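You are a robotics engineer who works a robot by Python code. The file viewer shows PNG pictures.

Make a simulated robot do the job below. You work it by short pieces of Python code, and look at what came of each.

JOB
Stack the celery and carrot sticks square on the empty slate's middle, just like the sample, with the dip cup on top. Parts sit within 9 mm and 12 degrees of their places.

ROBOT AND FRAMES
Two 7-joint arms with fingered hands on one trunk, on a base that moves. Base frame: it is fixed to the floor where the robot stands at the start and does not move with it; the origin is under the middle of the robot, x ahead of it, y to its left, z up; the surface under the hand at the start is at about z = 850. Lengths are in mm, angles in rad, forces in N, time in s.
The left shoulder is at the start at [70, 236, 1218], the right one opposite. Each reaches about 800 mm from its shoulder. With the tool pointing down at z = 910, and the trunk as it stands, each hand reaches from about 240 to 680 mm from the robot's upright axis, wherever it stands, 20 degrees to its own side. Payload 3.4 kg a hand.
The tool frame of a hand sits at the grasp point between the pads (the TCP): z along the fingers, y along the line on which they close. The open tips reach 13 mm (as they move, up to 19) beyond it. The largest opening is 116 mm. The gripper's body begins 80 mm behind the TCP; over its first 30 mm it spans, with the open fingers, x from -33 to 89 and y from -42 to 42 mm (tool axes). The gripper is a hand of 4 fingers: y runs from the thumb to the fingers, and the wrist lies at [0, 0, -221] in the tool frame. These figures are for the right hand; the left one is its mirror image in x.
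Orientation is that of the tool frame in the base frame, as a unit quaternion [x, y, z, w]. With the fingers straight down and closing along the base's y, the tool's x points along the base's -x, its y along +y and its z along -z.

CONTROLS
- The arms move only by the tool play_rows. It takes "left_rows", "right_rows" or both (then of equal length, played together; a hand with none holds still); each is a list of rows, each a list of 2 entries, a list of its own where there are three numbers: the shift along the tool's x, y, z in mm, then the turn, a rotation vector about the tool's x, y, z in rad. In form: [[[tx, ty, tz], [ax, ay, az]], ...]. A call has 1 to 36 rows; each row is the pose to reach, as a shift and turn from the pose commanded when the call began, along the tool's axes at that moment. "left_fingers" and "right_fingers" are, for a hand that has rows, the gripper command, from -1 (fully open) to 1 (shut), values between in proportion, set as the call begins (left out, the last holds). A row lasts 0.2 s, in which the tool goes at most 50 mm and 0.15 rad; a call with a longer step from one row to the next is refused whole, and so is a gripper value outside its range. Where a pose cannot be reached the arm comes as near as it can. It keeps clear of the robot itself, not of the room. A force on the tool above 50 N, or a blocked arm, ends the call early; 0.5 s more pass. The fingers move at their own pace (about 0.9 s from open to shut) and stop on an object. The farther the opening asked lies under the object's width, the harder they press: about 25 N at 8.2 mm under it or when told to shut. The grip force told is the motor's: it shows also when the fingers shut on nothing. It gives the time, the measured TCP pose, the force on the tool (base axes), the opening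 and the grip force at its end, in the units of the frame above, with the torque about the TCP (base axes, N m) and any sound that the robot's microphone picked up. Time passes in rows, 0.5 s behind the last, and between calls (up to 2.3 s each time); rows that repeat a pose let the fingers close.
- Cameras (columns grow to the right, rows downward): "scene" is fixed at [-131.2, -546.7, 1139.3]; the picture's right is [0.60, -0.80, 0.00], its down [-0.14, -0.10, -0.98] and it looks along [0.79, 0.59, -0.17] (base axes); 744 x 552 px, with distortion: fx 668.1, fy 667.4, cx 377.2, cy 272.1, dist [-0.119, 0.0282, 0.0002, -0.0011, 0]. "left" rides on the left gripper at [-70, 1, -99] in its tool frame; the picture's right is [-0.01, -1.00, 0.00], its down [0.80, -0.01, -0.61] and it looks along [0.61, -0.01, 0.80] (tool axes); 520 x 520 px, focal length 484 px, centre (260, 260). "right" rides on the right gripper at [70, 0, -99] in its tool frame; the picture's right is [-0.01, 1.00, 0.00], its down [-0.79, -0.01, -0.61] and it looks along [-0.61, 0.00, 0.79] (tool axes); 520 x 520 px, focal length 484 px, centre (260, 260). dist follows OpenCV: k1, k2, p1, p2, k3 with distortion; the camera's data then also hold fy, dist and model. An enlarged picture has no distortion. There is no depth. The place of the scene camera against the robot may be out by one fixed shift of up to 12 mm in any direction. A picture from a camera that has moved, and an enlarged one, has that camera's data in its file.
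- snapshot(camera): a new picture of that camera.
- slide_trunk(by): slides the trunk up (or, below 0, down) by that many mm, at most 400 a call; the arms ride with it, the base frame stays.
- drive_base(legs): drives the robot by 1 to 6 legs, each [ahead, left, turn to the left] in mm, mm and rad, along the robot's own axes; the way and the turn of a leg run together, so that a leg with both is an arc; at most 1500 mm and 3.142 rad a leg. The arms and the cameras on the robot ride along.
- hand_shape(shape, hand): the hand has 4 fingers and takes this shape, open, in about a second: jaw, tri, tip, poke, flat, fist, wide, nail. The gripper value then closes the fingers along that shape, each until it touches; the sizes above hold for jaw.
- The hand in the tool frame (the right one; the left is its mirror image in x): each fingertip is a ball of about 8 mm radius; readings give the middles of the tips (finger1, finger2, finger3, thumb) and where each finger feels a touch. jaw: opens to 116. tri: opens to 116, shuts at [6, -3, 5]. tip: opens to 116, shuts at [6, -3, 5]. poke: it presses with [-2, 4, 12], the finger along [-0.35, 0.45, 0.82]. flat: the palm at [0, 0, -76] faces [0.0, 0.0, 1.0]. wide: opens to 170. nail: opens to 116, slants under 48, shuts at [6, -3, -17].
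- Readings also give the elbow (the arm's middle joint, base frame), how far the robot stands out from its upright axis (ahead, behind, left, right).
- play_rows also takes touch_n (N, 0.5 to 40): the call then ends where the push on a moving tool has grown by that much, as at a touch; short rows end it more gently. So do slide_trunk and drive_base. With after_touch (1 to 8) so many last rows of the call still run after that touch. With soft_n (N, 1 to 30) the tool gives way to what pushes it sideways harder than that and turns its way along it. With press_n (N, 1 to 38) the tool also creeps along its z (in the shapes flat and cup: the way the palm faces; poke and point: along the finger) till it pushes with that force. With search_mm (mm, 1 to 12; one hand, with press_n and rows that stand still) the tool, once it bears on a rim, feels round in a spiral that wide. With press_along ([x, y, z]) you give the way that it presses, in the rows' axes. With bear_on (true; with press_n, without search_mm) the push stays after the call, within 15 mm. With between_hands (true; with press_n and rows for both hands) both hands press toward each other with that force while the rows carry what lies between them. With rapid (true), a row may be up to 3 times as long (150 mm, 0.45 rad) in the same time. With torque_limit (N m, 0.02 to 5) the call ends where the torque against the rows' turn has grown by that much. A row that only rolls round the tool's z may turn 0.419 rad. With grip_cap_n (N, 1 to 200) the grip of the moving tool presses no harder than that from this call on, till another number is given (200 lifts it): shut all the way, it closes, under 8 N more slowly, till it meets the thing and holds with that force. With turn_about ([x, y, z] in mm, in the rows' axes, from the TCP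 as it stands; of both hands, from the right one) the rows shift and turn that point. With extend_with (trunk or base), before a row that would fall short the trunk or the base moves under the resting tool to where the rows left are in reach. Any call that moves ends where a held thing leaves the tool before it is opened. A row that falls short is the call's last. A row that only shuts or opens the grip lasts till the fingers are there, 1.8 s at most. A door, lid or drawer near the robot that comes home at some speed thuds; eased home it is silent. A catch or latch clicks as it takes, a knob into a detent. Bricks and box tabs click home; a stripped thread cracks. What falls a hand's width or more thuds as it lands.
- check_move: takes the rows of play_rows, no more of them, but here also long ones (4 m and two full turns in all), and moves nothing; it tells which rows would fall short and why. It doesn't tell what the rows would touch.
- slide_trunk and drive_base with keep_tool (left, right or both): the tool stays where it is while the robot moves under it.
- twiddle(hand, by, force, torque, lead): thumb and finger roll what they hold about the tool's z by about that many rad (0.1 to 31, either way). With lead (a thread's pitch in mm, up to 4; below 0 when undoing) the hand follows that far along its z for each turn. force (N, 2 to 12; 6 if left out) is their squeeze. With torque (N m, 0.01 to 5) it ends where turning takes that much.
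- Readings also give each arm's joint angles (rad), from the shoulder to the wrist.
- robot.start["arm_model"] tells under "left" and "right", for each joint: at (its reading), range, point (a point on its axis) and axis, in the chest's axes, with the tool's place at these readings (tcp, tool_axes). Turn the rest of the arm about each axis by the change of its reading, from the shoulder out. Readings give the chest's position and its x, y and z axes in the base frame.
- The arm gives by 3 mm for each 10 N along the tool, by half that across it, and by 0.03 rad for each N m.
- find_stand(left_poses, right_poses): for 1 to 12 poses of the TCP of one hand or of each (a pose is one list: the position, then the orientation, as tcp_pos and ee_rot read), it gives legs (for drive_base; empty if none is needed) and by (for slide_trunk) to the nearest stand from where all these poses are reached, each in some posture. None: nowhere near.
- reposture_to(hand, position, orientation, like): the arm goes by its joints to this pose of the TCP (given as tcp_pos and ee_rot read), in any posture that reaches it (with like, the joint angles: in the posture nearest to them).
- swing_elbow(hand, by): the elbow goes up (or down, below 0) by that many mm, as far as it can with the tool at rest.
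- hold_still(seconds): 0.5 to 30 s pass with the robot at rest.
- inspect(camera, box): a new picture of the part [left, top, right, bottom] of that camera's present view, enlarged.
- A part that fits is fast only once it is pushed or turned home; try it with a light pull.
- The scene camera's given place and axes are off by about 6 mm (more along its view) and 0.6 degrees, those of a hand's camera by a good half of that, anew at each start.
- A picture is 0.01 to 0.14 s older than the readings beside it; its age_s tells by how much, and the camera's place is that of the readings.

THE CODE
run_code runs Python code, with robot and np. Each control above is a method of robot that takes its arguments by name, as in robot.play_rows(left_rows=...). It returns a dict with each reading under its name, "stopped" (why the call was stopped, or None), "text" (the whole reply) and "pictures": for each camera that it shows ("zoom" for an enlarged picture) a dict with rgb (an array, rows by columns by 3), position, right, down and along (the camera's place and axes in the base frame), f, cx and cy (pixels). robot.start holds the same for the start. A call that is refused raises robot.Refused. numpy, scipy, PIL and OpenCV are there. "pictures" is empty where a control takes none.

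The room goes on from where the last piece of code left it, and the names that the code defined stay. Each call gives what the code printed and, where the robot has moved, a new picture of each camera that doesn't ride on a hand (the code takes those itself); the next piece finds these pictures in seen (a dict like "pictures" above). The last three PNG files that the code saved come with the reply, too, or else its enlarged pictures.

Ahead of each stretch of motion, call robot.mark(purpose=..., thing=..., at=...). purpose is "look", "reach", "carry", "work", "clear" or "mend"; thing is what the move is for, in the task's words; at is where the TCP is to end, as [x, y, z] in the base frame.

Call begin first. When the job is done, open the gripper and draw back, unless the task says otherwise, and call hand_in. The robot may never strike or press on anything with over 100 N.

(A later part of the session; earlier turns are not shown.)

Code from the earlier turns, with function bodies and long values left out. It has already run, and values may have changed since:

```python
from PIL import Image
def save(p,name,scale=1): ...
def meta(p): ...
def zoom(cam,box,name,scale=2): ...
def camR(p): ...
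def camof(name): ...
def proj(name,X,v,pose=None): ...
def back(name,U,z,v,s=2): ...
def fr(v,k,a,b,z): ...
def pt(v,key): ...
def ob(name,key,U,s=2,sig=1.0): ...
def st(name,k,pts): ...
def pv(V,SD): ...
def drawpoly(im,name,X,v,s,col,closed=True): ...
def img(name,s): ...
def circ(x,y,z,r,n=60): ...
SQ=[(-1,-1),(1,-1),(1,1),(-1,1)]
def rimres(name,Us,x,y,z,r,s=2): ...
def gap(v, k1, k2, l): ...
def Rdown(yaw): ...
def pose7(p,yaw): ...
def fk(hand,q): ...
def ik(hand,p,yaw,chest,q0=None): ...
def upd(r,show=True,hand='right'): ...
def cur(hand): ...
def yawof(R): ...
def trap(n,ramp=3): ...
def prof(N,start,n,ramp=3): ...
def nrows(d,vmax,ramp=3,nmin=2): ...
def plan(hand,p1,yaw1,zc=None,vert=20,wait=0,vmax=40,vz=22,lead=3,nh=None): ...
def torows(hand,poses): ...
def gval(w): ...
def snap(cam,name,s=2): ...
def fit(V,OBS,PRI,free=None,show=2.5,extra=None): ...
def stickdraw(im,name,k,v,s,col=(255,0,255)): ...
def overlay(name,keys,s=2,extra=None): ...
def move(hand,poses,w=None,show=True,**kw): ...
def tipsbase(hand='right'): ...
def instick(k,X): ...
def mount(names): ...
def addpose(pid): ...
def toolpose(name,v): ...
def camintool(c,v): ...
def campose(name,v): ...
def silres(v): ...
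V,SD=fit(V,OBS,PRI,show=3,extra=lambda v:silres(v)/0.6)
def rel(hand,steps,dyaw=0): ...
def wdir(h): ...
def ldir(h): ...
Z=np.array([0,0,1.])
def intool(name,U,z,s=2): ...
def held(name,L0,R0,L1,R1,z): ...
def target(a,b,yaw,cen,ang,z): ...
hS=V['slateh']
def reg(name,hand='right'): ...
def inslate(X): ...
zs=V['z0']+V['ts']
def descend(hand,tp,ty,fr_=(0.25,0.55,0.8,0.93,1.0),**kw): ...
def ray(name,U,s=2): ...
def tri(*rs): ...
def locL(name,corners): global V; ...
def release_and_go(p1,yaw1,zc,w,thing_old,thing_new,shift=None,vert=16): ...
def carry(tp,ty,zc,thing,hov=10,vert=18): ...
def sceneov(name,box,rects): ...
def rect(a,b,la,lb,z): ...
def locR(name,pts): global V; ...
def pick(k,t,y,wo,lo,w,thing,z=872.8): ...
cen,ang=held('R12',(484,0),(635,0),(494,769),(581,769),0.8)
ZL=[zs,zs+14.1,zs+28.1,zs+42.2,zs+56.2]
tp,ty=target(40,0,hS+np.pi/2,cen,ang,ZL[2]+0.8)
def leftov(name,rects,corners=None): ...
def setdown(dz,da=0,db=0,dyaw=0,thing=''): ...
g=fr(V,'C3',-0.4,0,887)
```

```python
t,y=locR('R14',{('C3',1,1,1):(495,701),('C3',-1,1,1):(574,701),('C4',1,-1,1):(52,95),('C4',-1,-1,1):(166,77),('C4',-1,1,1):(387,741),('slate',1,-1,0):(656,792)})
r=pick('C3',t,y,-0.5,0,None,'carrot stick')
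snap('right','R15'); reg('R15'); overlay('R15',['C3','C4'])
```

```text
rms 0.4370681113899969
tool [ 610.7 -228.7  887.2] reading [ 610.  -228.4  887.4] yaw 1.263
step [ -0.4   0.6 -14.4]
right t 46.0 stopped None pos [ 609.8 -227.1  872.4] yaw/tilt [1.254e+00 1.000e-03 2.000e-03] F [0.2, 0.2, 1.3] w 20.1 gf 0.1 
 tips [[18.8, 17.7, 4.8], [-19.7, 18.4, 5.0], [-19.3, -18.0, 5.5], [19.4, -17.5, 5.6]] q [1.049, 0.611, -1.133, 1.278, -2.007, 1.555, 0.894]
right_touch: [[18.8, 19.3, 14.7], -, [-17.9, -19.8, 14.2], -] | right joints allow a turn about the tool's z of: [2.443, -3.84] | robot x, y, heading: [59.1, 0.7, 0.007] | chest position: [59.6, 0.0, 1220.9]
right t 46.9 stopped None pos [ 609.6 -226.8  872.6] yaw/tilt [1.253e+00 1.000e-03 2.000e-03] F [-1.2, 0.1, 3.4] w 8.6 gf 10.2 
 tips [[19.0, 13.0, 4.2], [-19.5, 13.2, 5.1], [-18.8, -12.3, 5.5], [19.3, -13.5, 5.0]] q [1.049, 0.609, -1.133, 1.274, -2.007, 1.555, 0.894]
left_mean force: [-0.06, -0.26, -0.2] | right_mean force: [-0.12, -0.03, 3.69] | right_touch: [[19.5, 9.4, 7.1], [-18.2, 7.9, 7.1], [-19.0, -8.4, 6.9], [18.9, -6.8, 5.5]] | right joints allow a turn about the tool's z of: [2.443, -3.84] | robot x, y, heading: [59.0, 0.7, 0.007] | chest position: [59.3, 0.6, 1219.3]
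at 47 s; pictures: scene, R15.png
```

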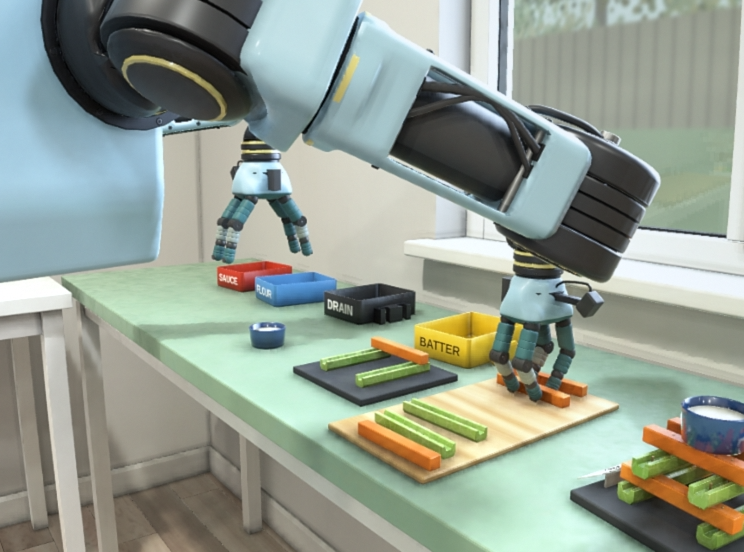

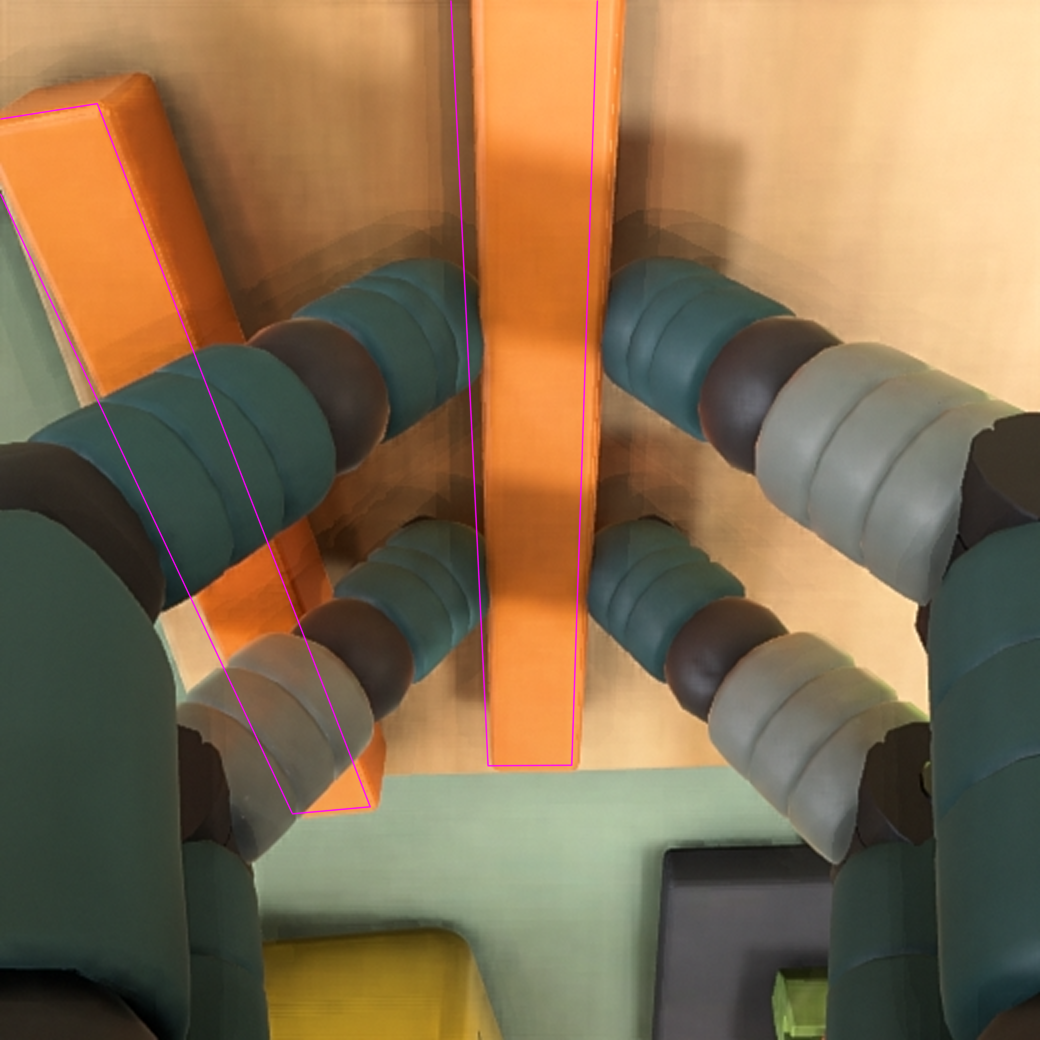

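```python
cen,ang=held('R15',(471,0),(625,0),(489,771),(578,771),0.0)
tp,ty=target(-40,0,hS+np.pi/2,cen,ang,ZL[2]+0.2); print(tp,ty)
carry(tp,ty,915,'carrot stick',vert=22)
snap('right','R16'); reg('R16')
rc=rect(-40,0,14,110,cur('right')[0][2]-0.2)
sceneov('zs_h11',[305,315,435,415],[rc])
zoom('left',[200,270,460,440],'L16'); reg('L16','left'); leftov('L16',[rc,rect(40,0,14,110,ZL[2])])
```

```text
widths 13.6 13.8 centre [ 0.7 -0.2  0. ] ang 0.01
[523.90435008  -9.58529341 888.59685353] 1.3121404566000916
right t 49.7 stopped None pos [523.9 -10.  898.8] yaw/tilt [ 1.311e+00  1.000e-03 -6.000e-03] F [-0.4, 0.0, -1.1] w 10.8 gf 9.8 
 tips [[18.5, 12.3, 4.1], [-19.2, 12.0, 4.4], [-18.4, -11.6, 3.4], [19.5, -12.5, 3.4]] q [1.059, 0.232, -1.234, 1.477, -2.094, 1.71, 1.384]
right_touch: [[19.0, 6.8, 4.0], [-18.9, 6.8, 3.7], [-19.2, -6.9, 3.8], [19.2, -6.3, 4.3]] | right joints allow a turn about the tool's z of: [1.92, -4.363] | robot x, y, heading: [59.1, 0.7, 0.007] | chest position: [58.9, -0.3, 1219.1]
zs_h11 (552, 744, 3) 3647.5 411.0 -234.6
L16 (520, 520, 3) 968.2 120.0 70.0
rms 0.4809445448392587
at 50 s; pictures: scene, R16.png, zs_h11.png, L16.png
```

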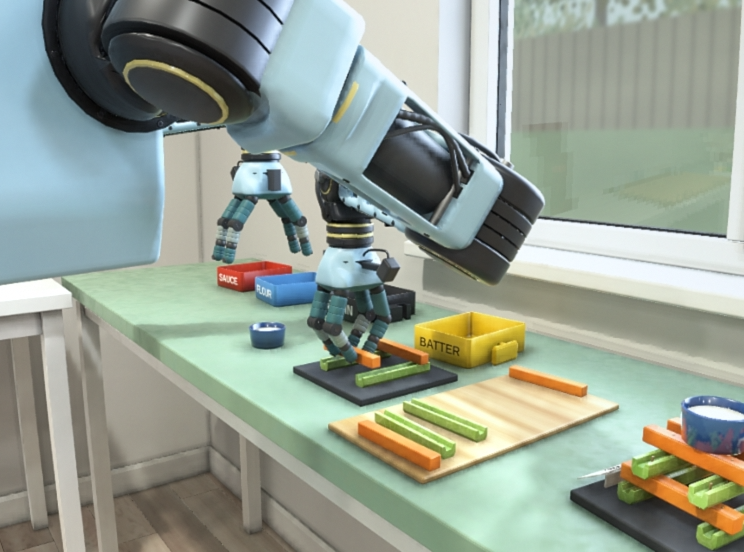

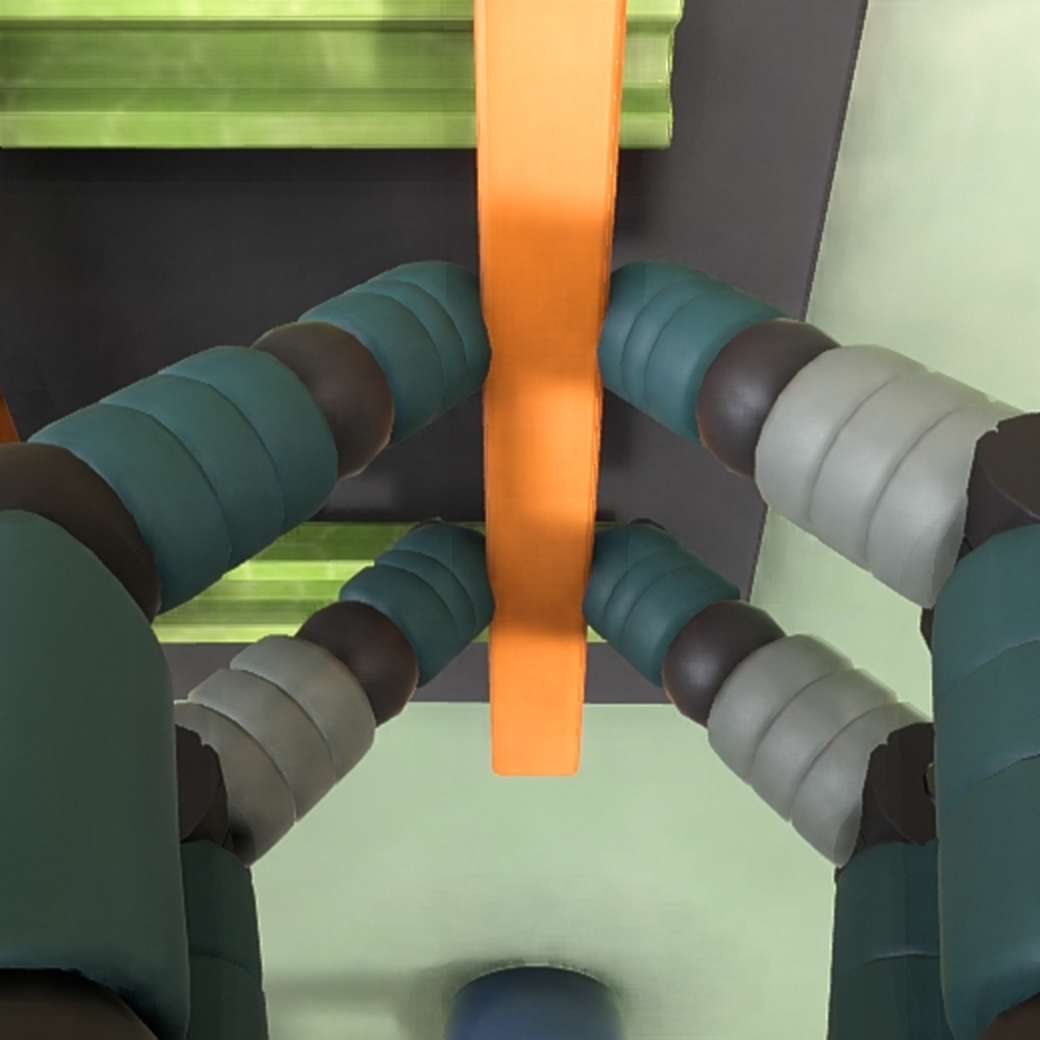

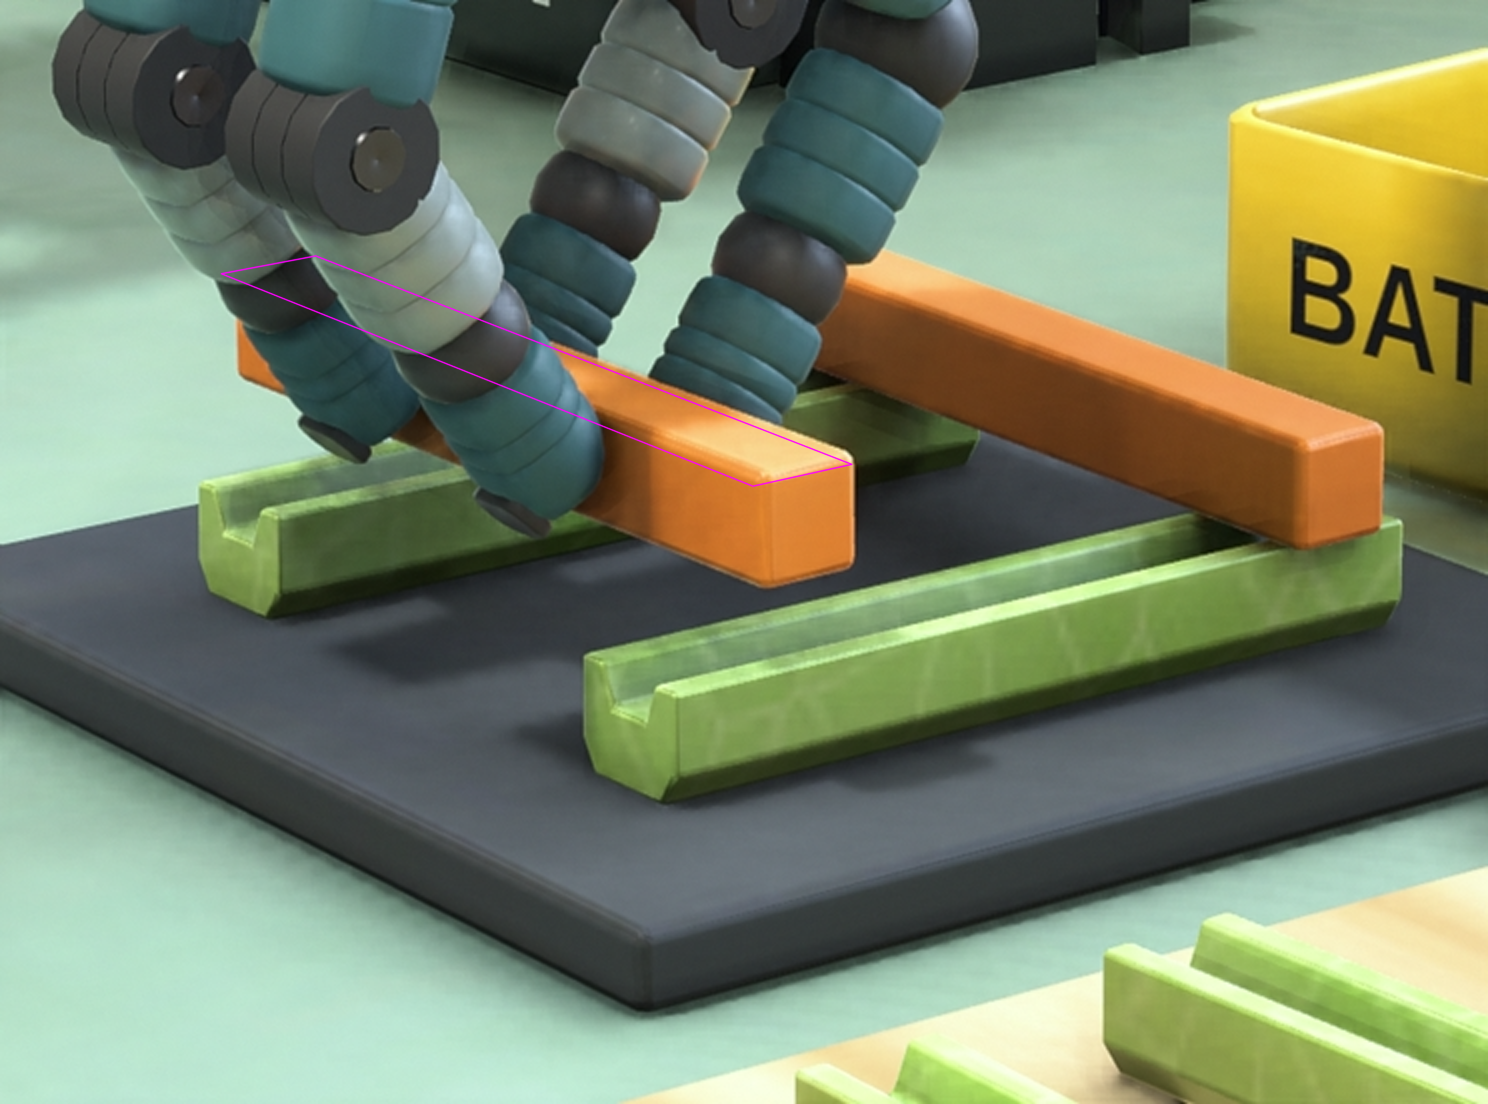

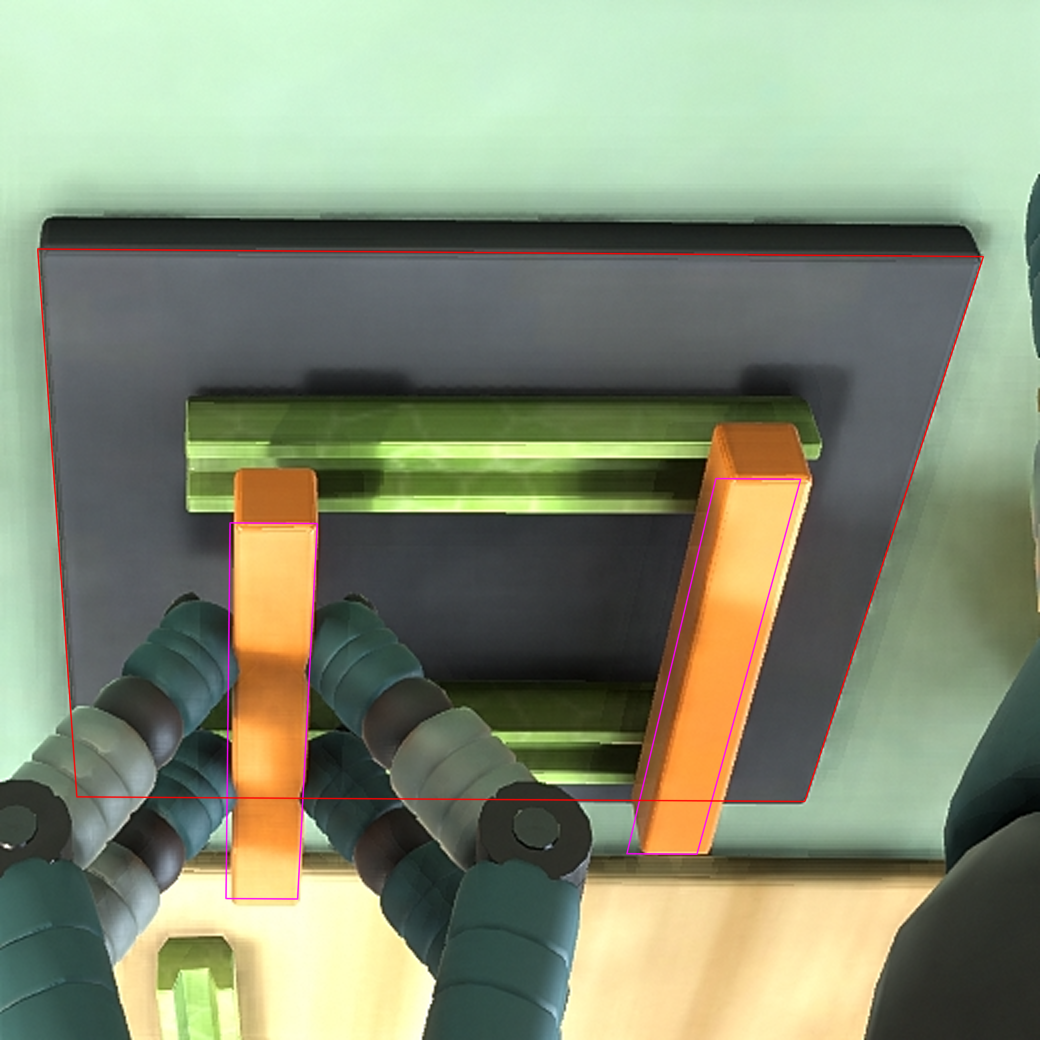

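```python
r=setdown(10.9,da=-0.8,thing='carrot stick')
sceneov('zs_h12',[305,315,435,415],[rect(-40,0,14,110,ZL[2])])
```

```text
right t 51.5 stopped stopped in row 5 (right hand): the force on the tool changed by as much as was asked; the commanded pose now lies on the row's line, as far along as the tool got pos [523.2  -9.9 887.5] yaw/tilt [ 1.311e+00 -1.000e-03 -4.000e-03] F [0.5, -0.4, -0.4] w 11.1 gf 9.8 
 tips [[18.5, 12.3, 4.1], [-19.2, 12.0, 4.4], [-18.4, -11.6, 3.4], [19.5, -12.5, 3.4]] q [1.045, 0.23, -1.246, 1.464, -2.107, 1.686, 1.379]
right_touch: [[18.6, 6.6, 4.2], [-18.5, 6.9, 3.3], [-19.3, -7.2, 4.3], [18.9, -6.6, 4.2]] | right joints allow a turn about the tool's z of: [1.92, -4.363] | robot x, y, heading: [59.1, 0.7, 0.007] | chest position: [58.8, -0.4, 1219.1] | stopped in row 5 (right hand): the force on the tool changed by as much as was asked; the commanded pose now lies on the row's line, as far along as the tool got
zs_h12 (552, 744, 3) 3647.5 411.0 -234.6
at 52 s; pictures: scene, zs_h12.png
```

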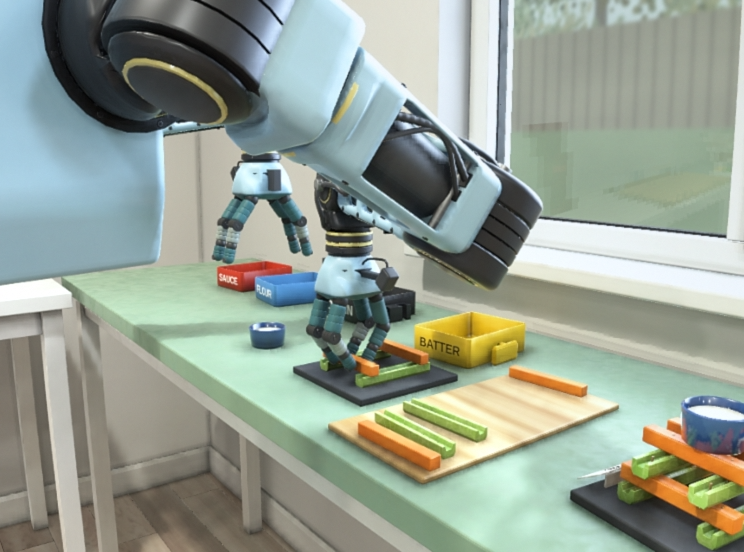

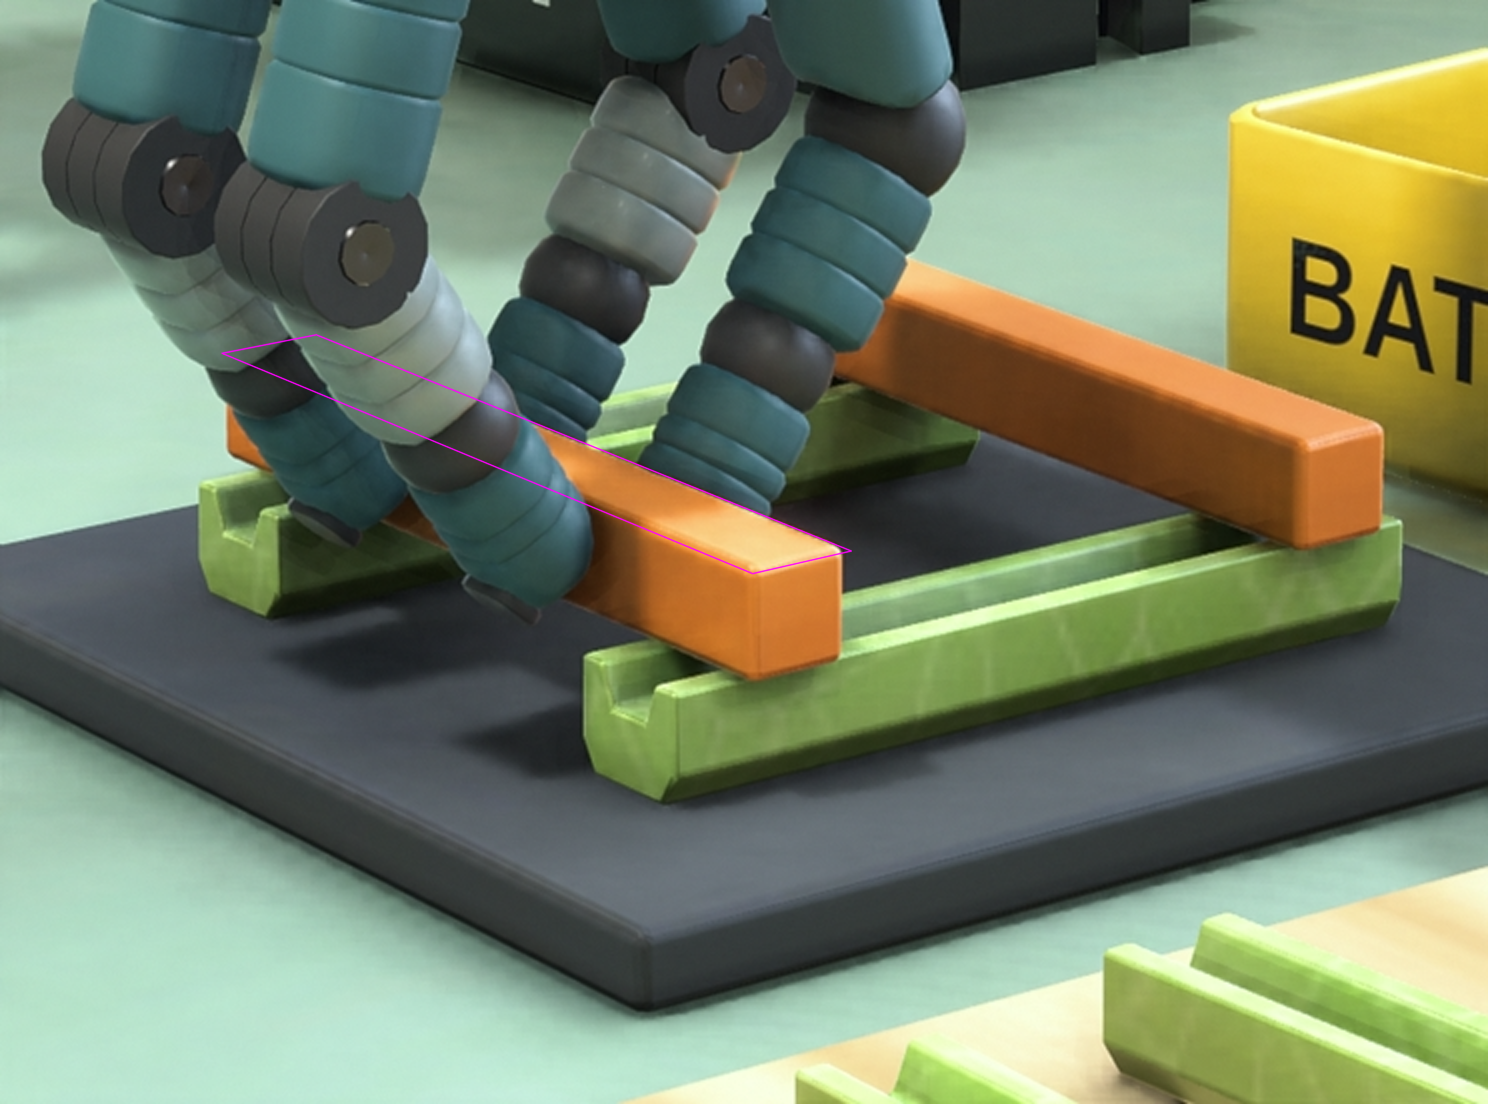

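```python
g=fr(V,'G2',-0.7,0,888)
release_and_go(g,V['G2h']+np.pi/2,918,25,'placed carrot stick','celery stick',vert=19)
snap('right','R17'); reg('R17'); overlay('R17',['C1','G1','G2']); print(instick('G2',tipsbase()))
sceneov('zs_b2',[340,385,500,485],[[pt(V,(k,a,b,1)) for a,b in SQ] for k in('C1','G1','G2')])
```

```text
right t 55.2 stopped None pos [ 461.3 -192.8  888.6] yaw/tilt [1.338e+00 1.000e-03 2.000e-03] F [0.2, -0.1, -0.5] w 26.9 gf 0.0 
 tips [[19.3, 19.9, 3.9], [-18.3, 20.6, 4.0], [-18.8, -19.8, 4.9], [19.2, -19.7, 4.4]] q [0.866, 0.915, -1.127, 2.032, -2.0, 1.621, 1.244]
right joints allow a turn about the tool's z of: [1.92, -4.189] | robot x, y, heading: [59.1, 0.7, 0.007] | chest position: [59.2, -0.4, 1218.8]
[[-21.1 -20.2 884.7]
 [-21.7  17.4 884.7]
 [ 18.7  17.8 883.7]
 [ 18.5 -20.2 884.1]]
zs_b2 (552, 744, 3) 3058.8 171.9 -479.9
at 55 s; pictures: scene, R17.png, zs_b2.png
```

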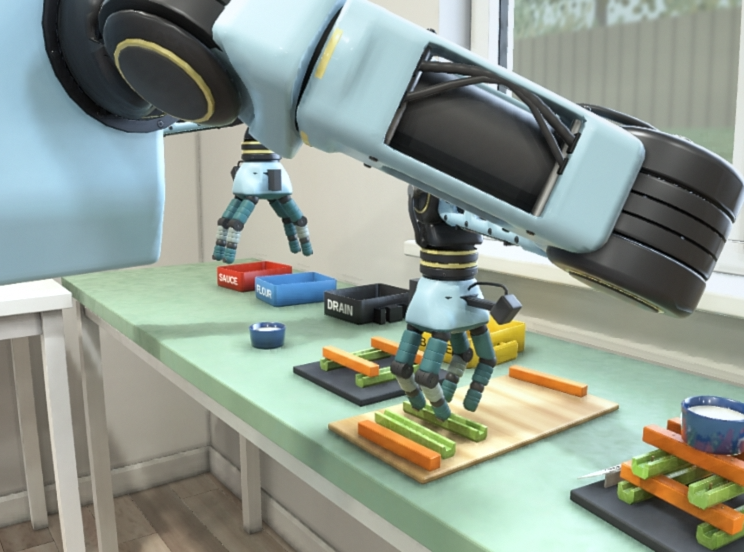

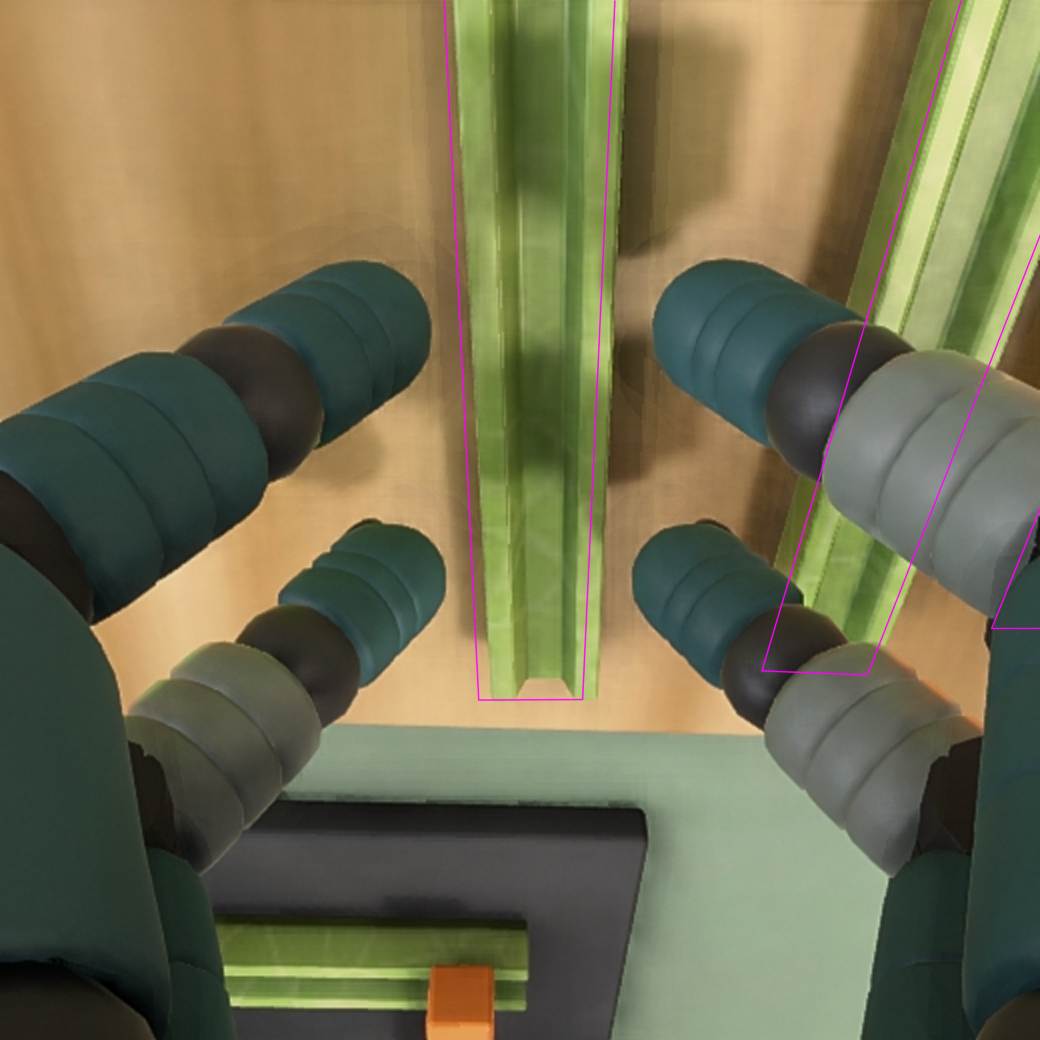

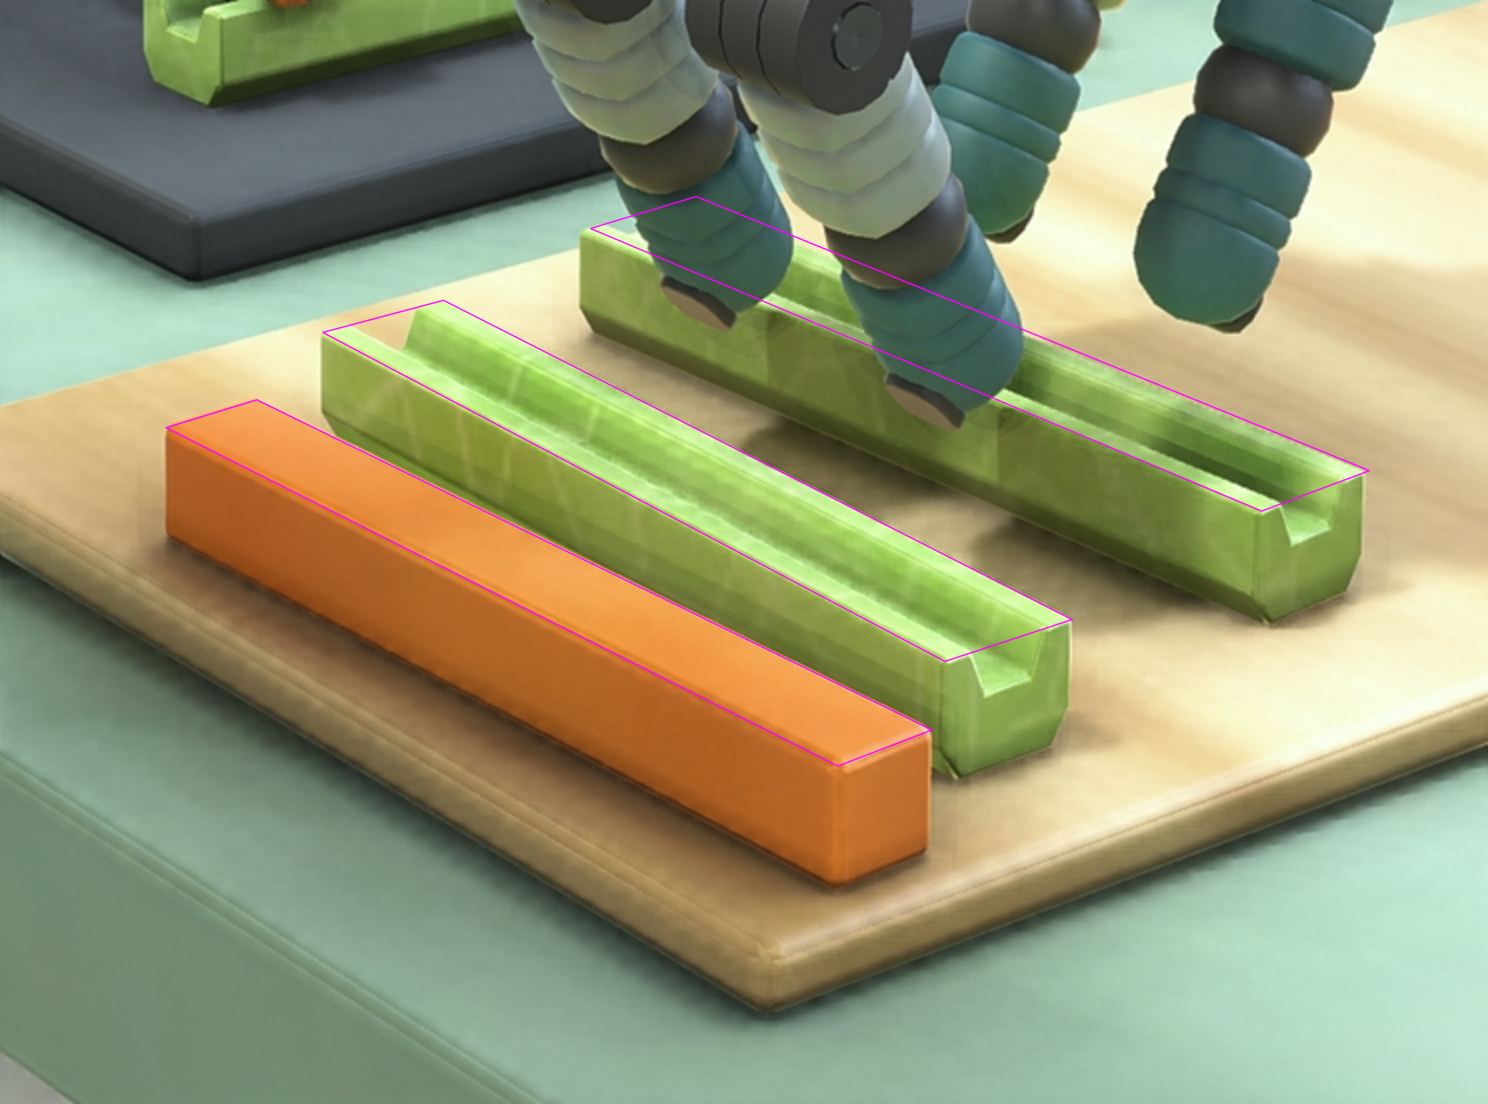

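```python
a_=back('zs_b2',(580,233),872.4,V); b_=back('zs_b2',(1257,513),872.4,V); u=(a_-b_)/np.linalg.norm(a_-b_)
hh=np.arctan2(-u[0],u[1]); c_=(a_+b_)/2+8.8*wdir(hh); print(c_,hh,V['G2x'],V['G2y'],V['G2h'])
V['G2x'],V['G2y'],V['G2h']=c_[0],c_[1],hh
t,y=locR('R17',{('G2',1,1,1):(490,699),('G2',-1,1,1):(597,699),('slate',-1,-1,0):(644,809),('slate',-1,-1,1):(649,842)})
r=pick('G2',t,y,0,0,None,'celery stick',z=873.6)
snap('right','R18'); reg('R18'); overlay('R18',['G2','G1'])
```

```text
[ 461.34835757 -191.83412668  872.4       ] -0.2197190503177349 462.6200707431706 -192.1491192773948 -0.2313278554403637
rms 0.7183587986962677
tool [ 461.8 -192.1  887.9] reading [ 461.3 -192.8  888.6] yaw 1.338
step [ -0.5   0.2 -14.3]
right t 56.6 stopped None pos [ 461.6 -191.7  872.5] yaw/tilt [1.353 0.004 0.002] F [0.1, -0.3, 0.7] w 26.9 gf 0.1 
 tips [[19.3, 19.9, 3.9], [-18.3, 20.6, 4.0], [-18.8, -19.8, 4.9], [19.2, -19.7, 4.4]] q [0.846, 0.906, -1.147, 2.009, -2.028, 1.59, 1.222]
right joints allow a turn about the tool's z of: [2.094, -4.189] | robot x, y, heading: [59.1, 0.7, 0.007] | chest position: [59.1, -0.5, 1218.8]
right t 57.9 stopped None pos [ 461.8 -191.9  872.4] yaw/tilt [1.353 0.004 0.002] F [0.1, 0.8, 0.7] w 16.2 gf 10.0 
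 tips [[18.7, 14.4, 3.9], [-19.3, 14.1, 3.9], [-19.1, -14.4, 4.7], [19.6, -14.2, 4.3]] q [0.845, 0.908, -1.147, 2.009, -2.028, 1.59, 1.222]
left_mean force: [-0.18, -0.01, -0.17] | right_mean force: [-0.3, -0.14, 0.16] | right_touch: [[18.6, 8.7, 4.2], [-18.6, 9.1, 3.9], [-18.7, -9.1, 4.1], [19.8, -9.1, 4.2]] | right joints allow a turn about the tool's z of: [2.094, -4.189] | robot x, y, heading: [59.1, 0.7, 0.007] | chest position: [59.2, -0.5, 1218.8]
at 58 s; pictures: scene, R18.png
```

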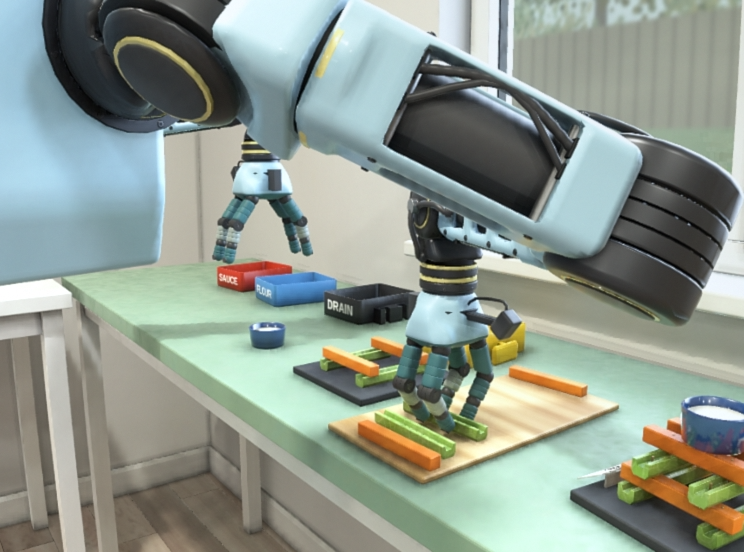

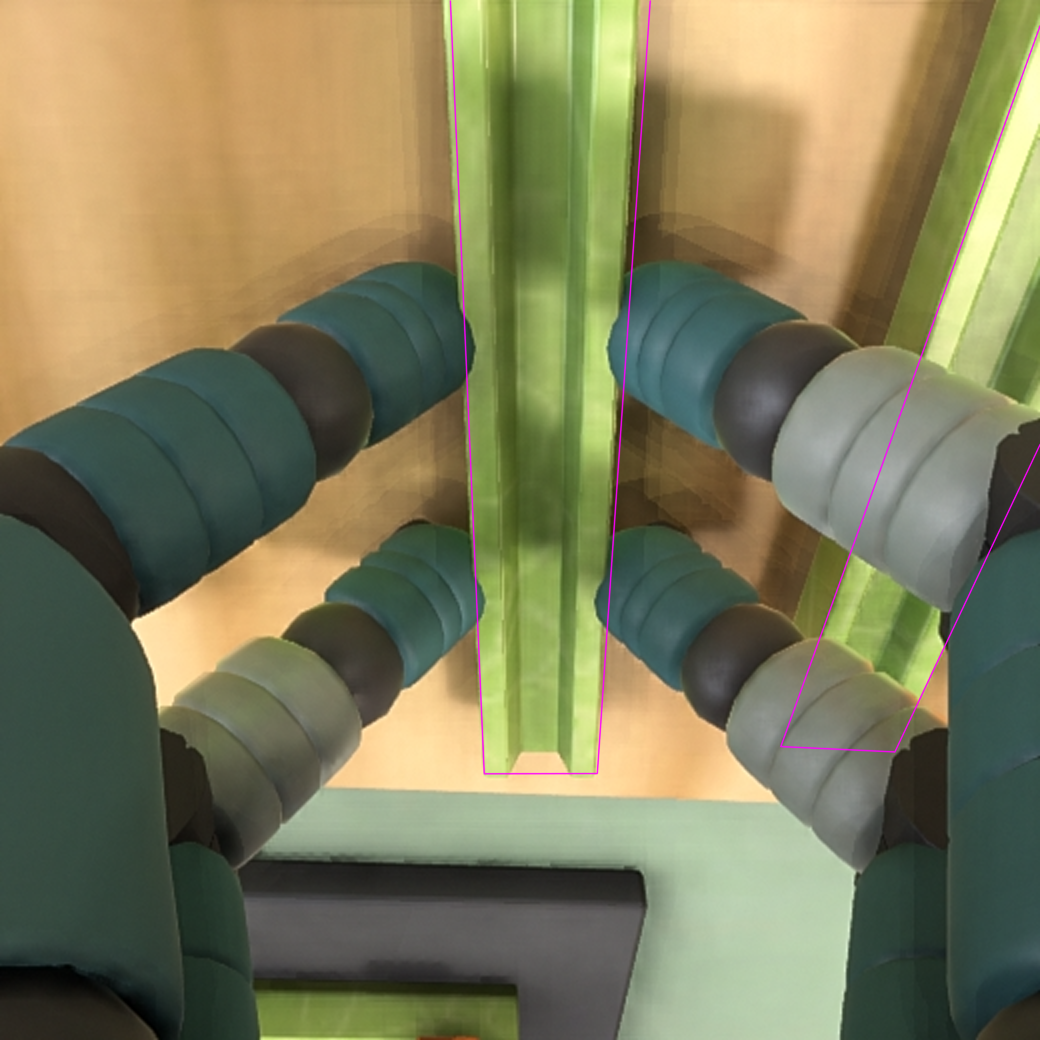

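```python
cen,ang=held('R18',(443,0),(641,0),(484,774),(597,774),0.0)
tp,ty=target(0,28,hS+np.pi,cen,ang,ZL[3]+0.0); print(tp,ty)
carry(tp,ty,928,'celery stick',vert=22)
snap('right','R19'); reg('R19')
rc=rect(0,28,110,18,cur('right')[0][2])
sceneov('zs_h13',[305,305,435,405],[rc])
zoom('left',[200,270,460,440],'L19'); reg('L19','left'); leftov('L19',[rc,rect(40,0,14,110,ZL[2]),rect(-40,0,14,110,ZL[2])])
```

```text
widths 17.5 17.6 centre [0.  0.1 0. ] ang -0.005
[569.91015      6.080319   902.49685353] 2.867793882505098
right t 62.6 stopped None pos [569.4   6.1 914.1] yaw/tilt [ 2.869 -0.005  0.005] F [-0.6, 0.4, -0.6] w 16.3 gf 10.0 
 tips [[18.7, 14.4, 3.9], [-19.3, 14.1, 3.9], [-19.1, -14.4, 4.7], [19.6, -14.2, 4.3]] q [1.237, 0.133, -1.349, 1.215, -1.944, 1.604, -0.26]
right_touch: [[17.9, 9.2, 4.3], [-19.1, 9.1, 3.9], [-19.2, -8.1, 4.0], [19.2, -9.3, 3.8]] | right joints allow a turn about the tool's z of: [3.665, -2.618] | robot x, y, heading: [59.1, 0.7, 0.007] | chest position: [59.7, 1.3, 1219.1]
zs_h13 (552, 744, 3) 3653.8 411.3 -180.3
L19 (520, 520, 3) 968.2 120.0 70.0
rms 0.5289321549286423
at 63 s; pictures: scene, R19.png, zs_h13.png, L19.png
```

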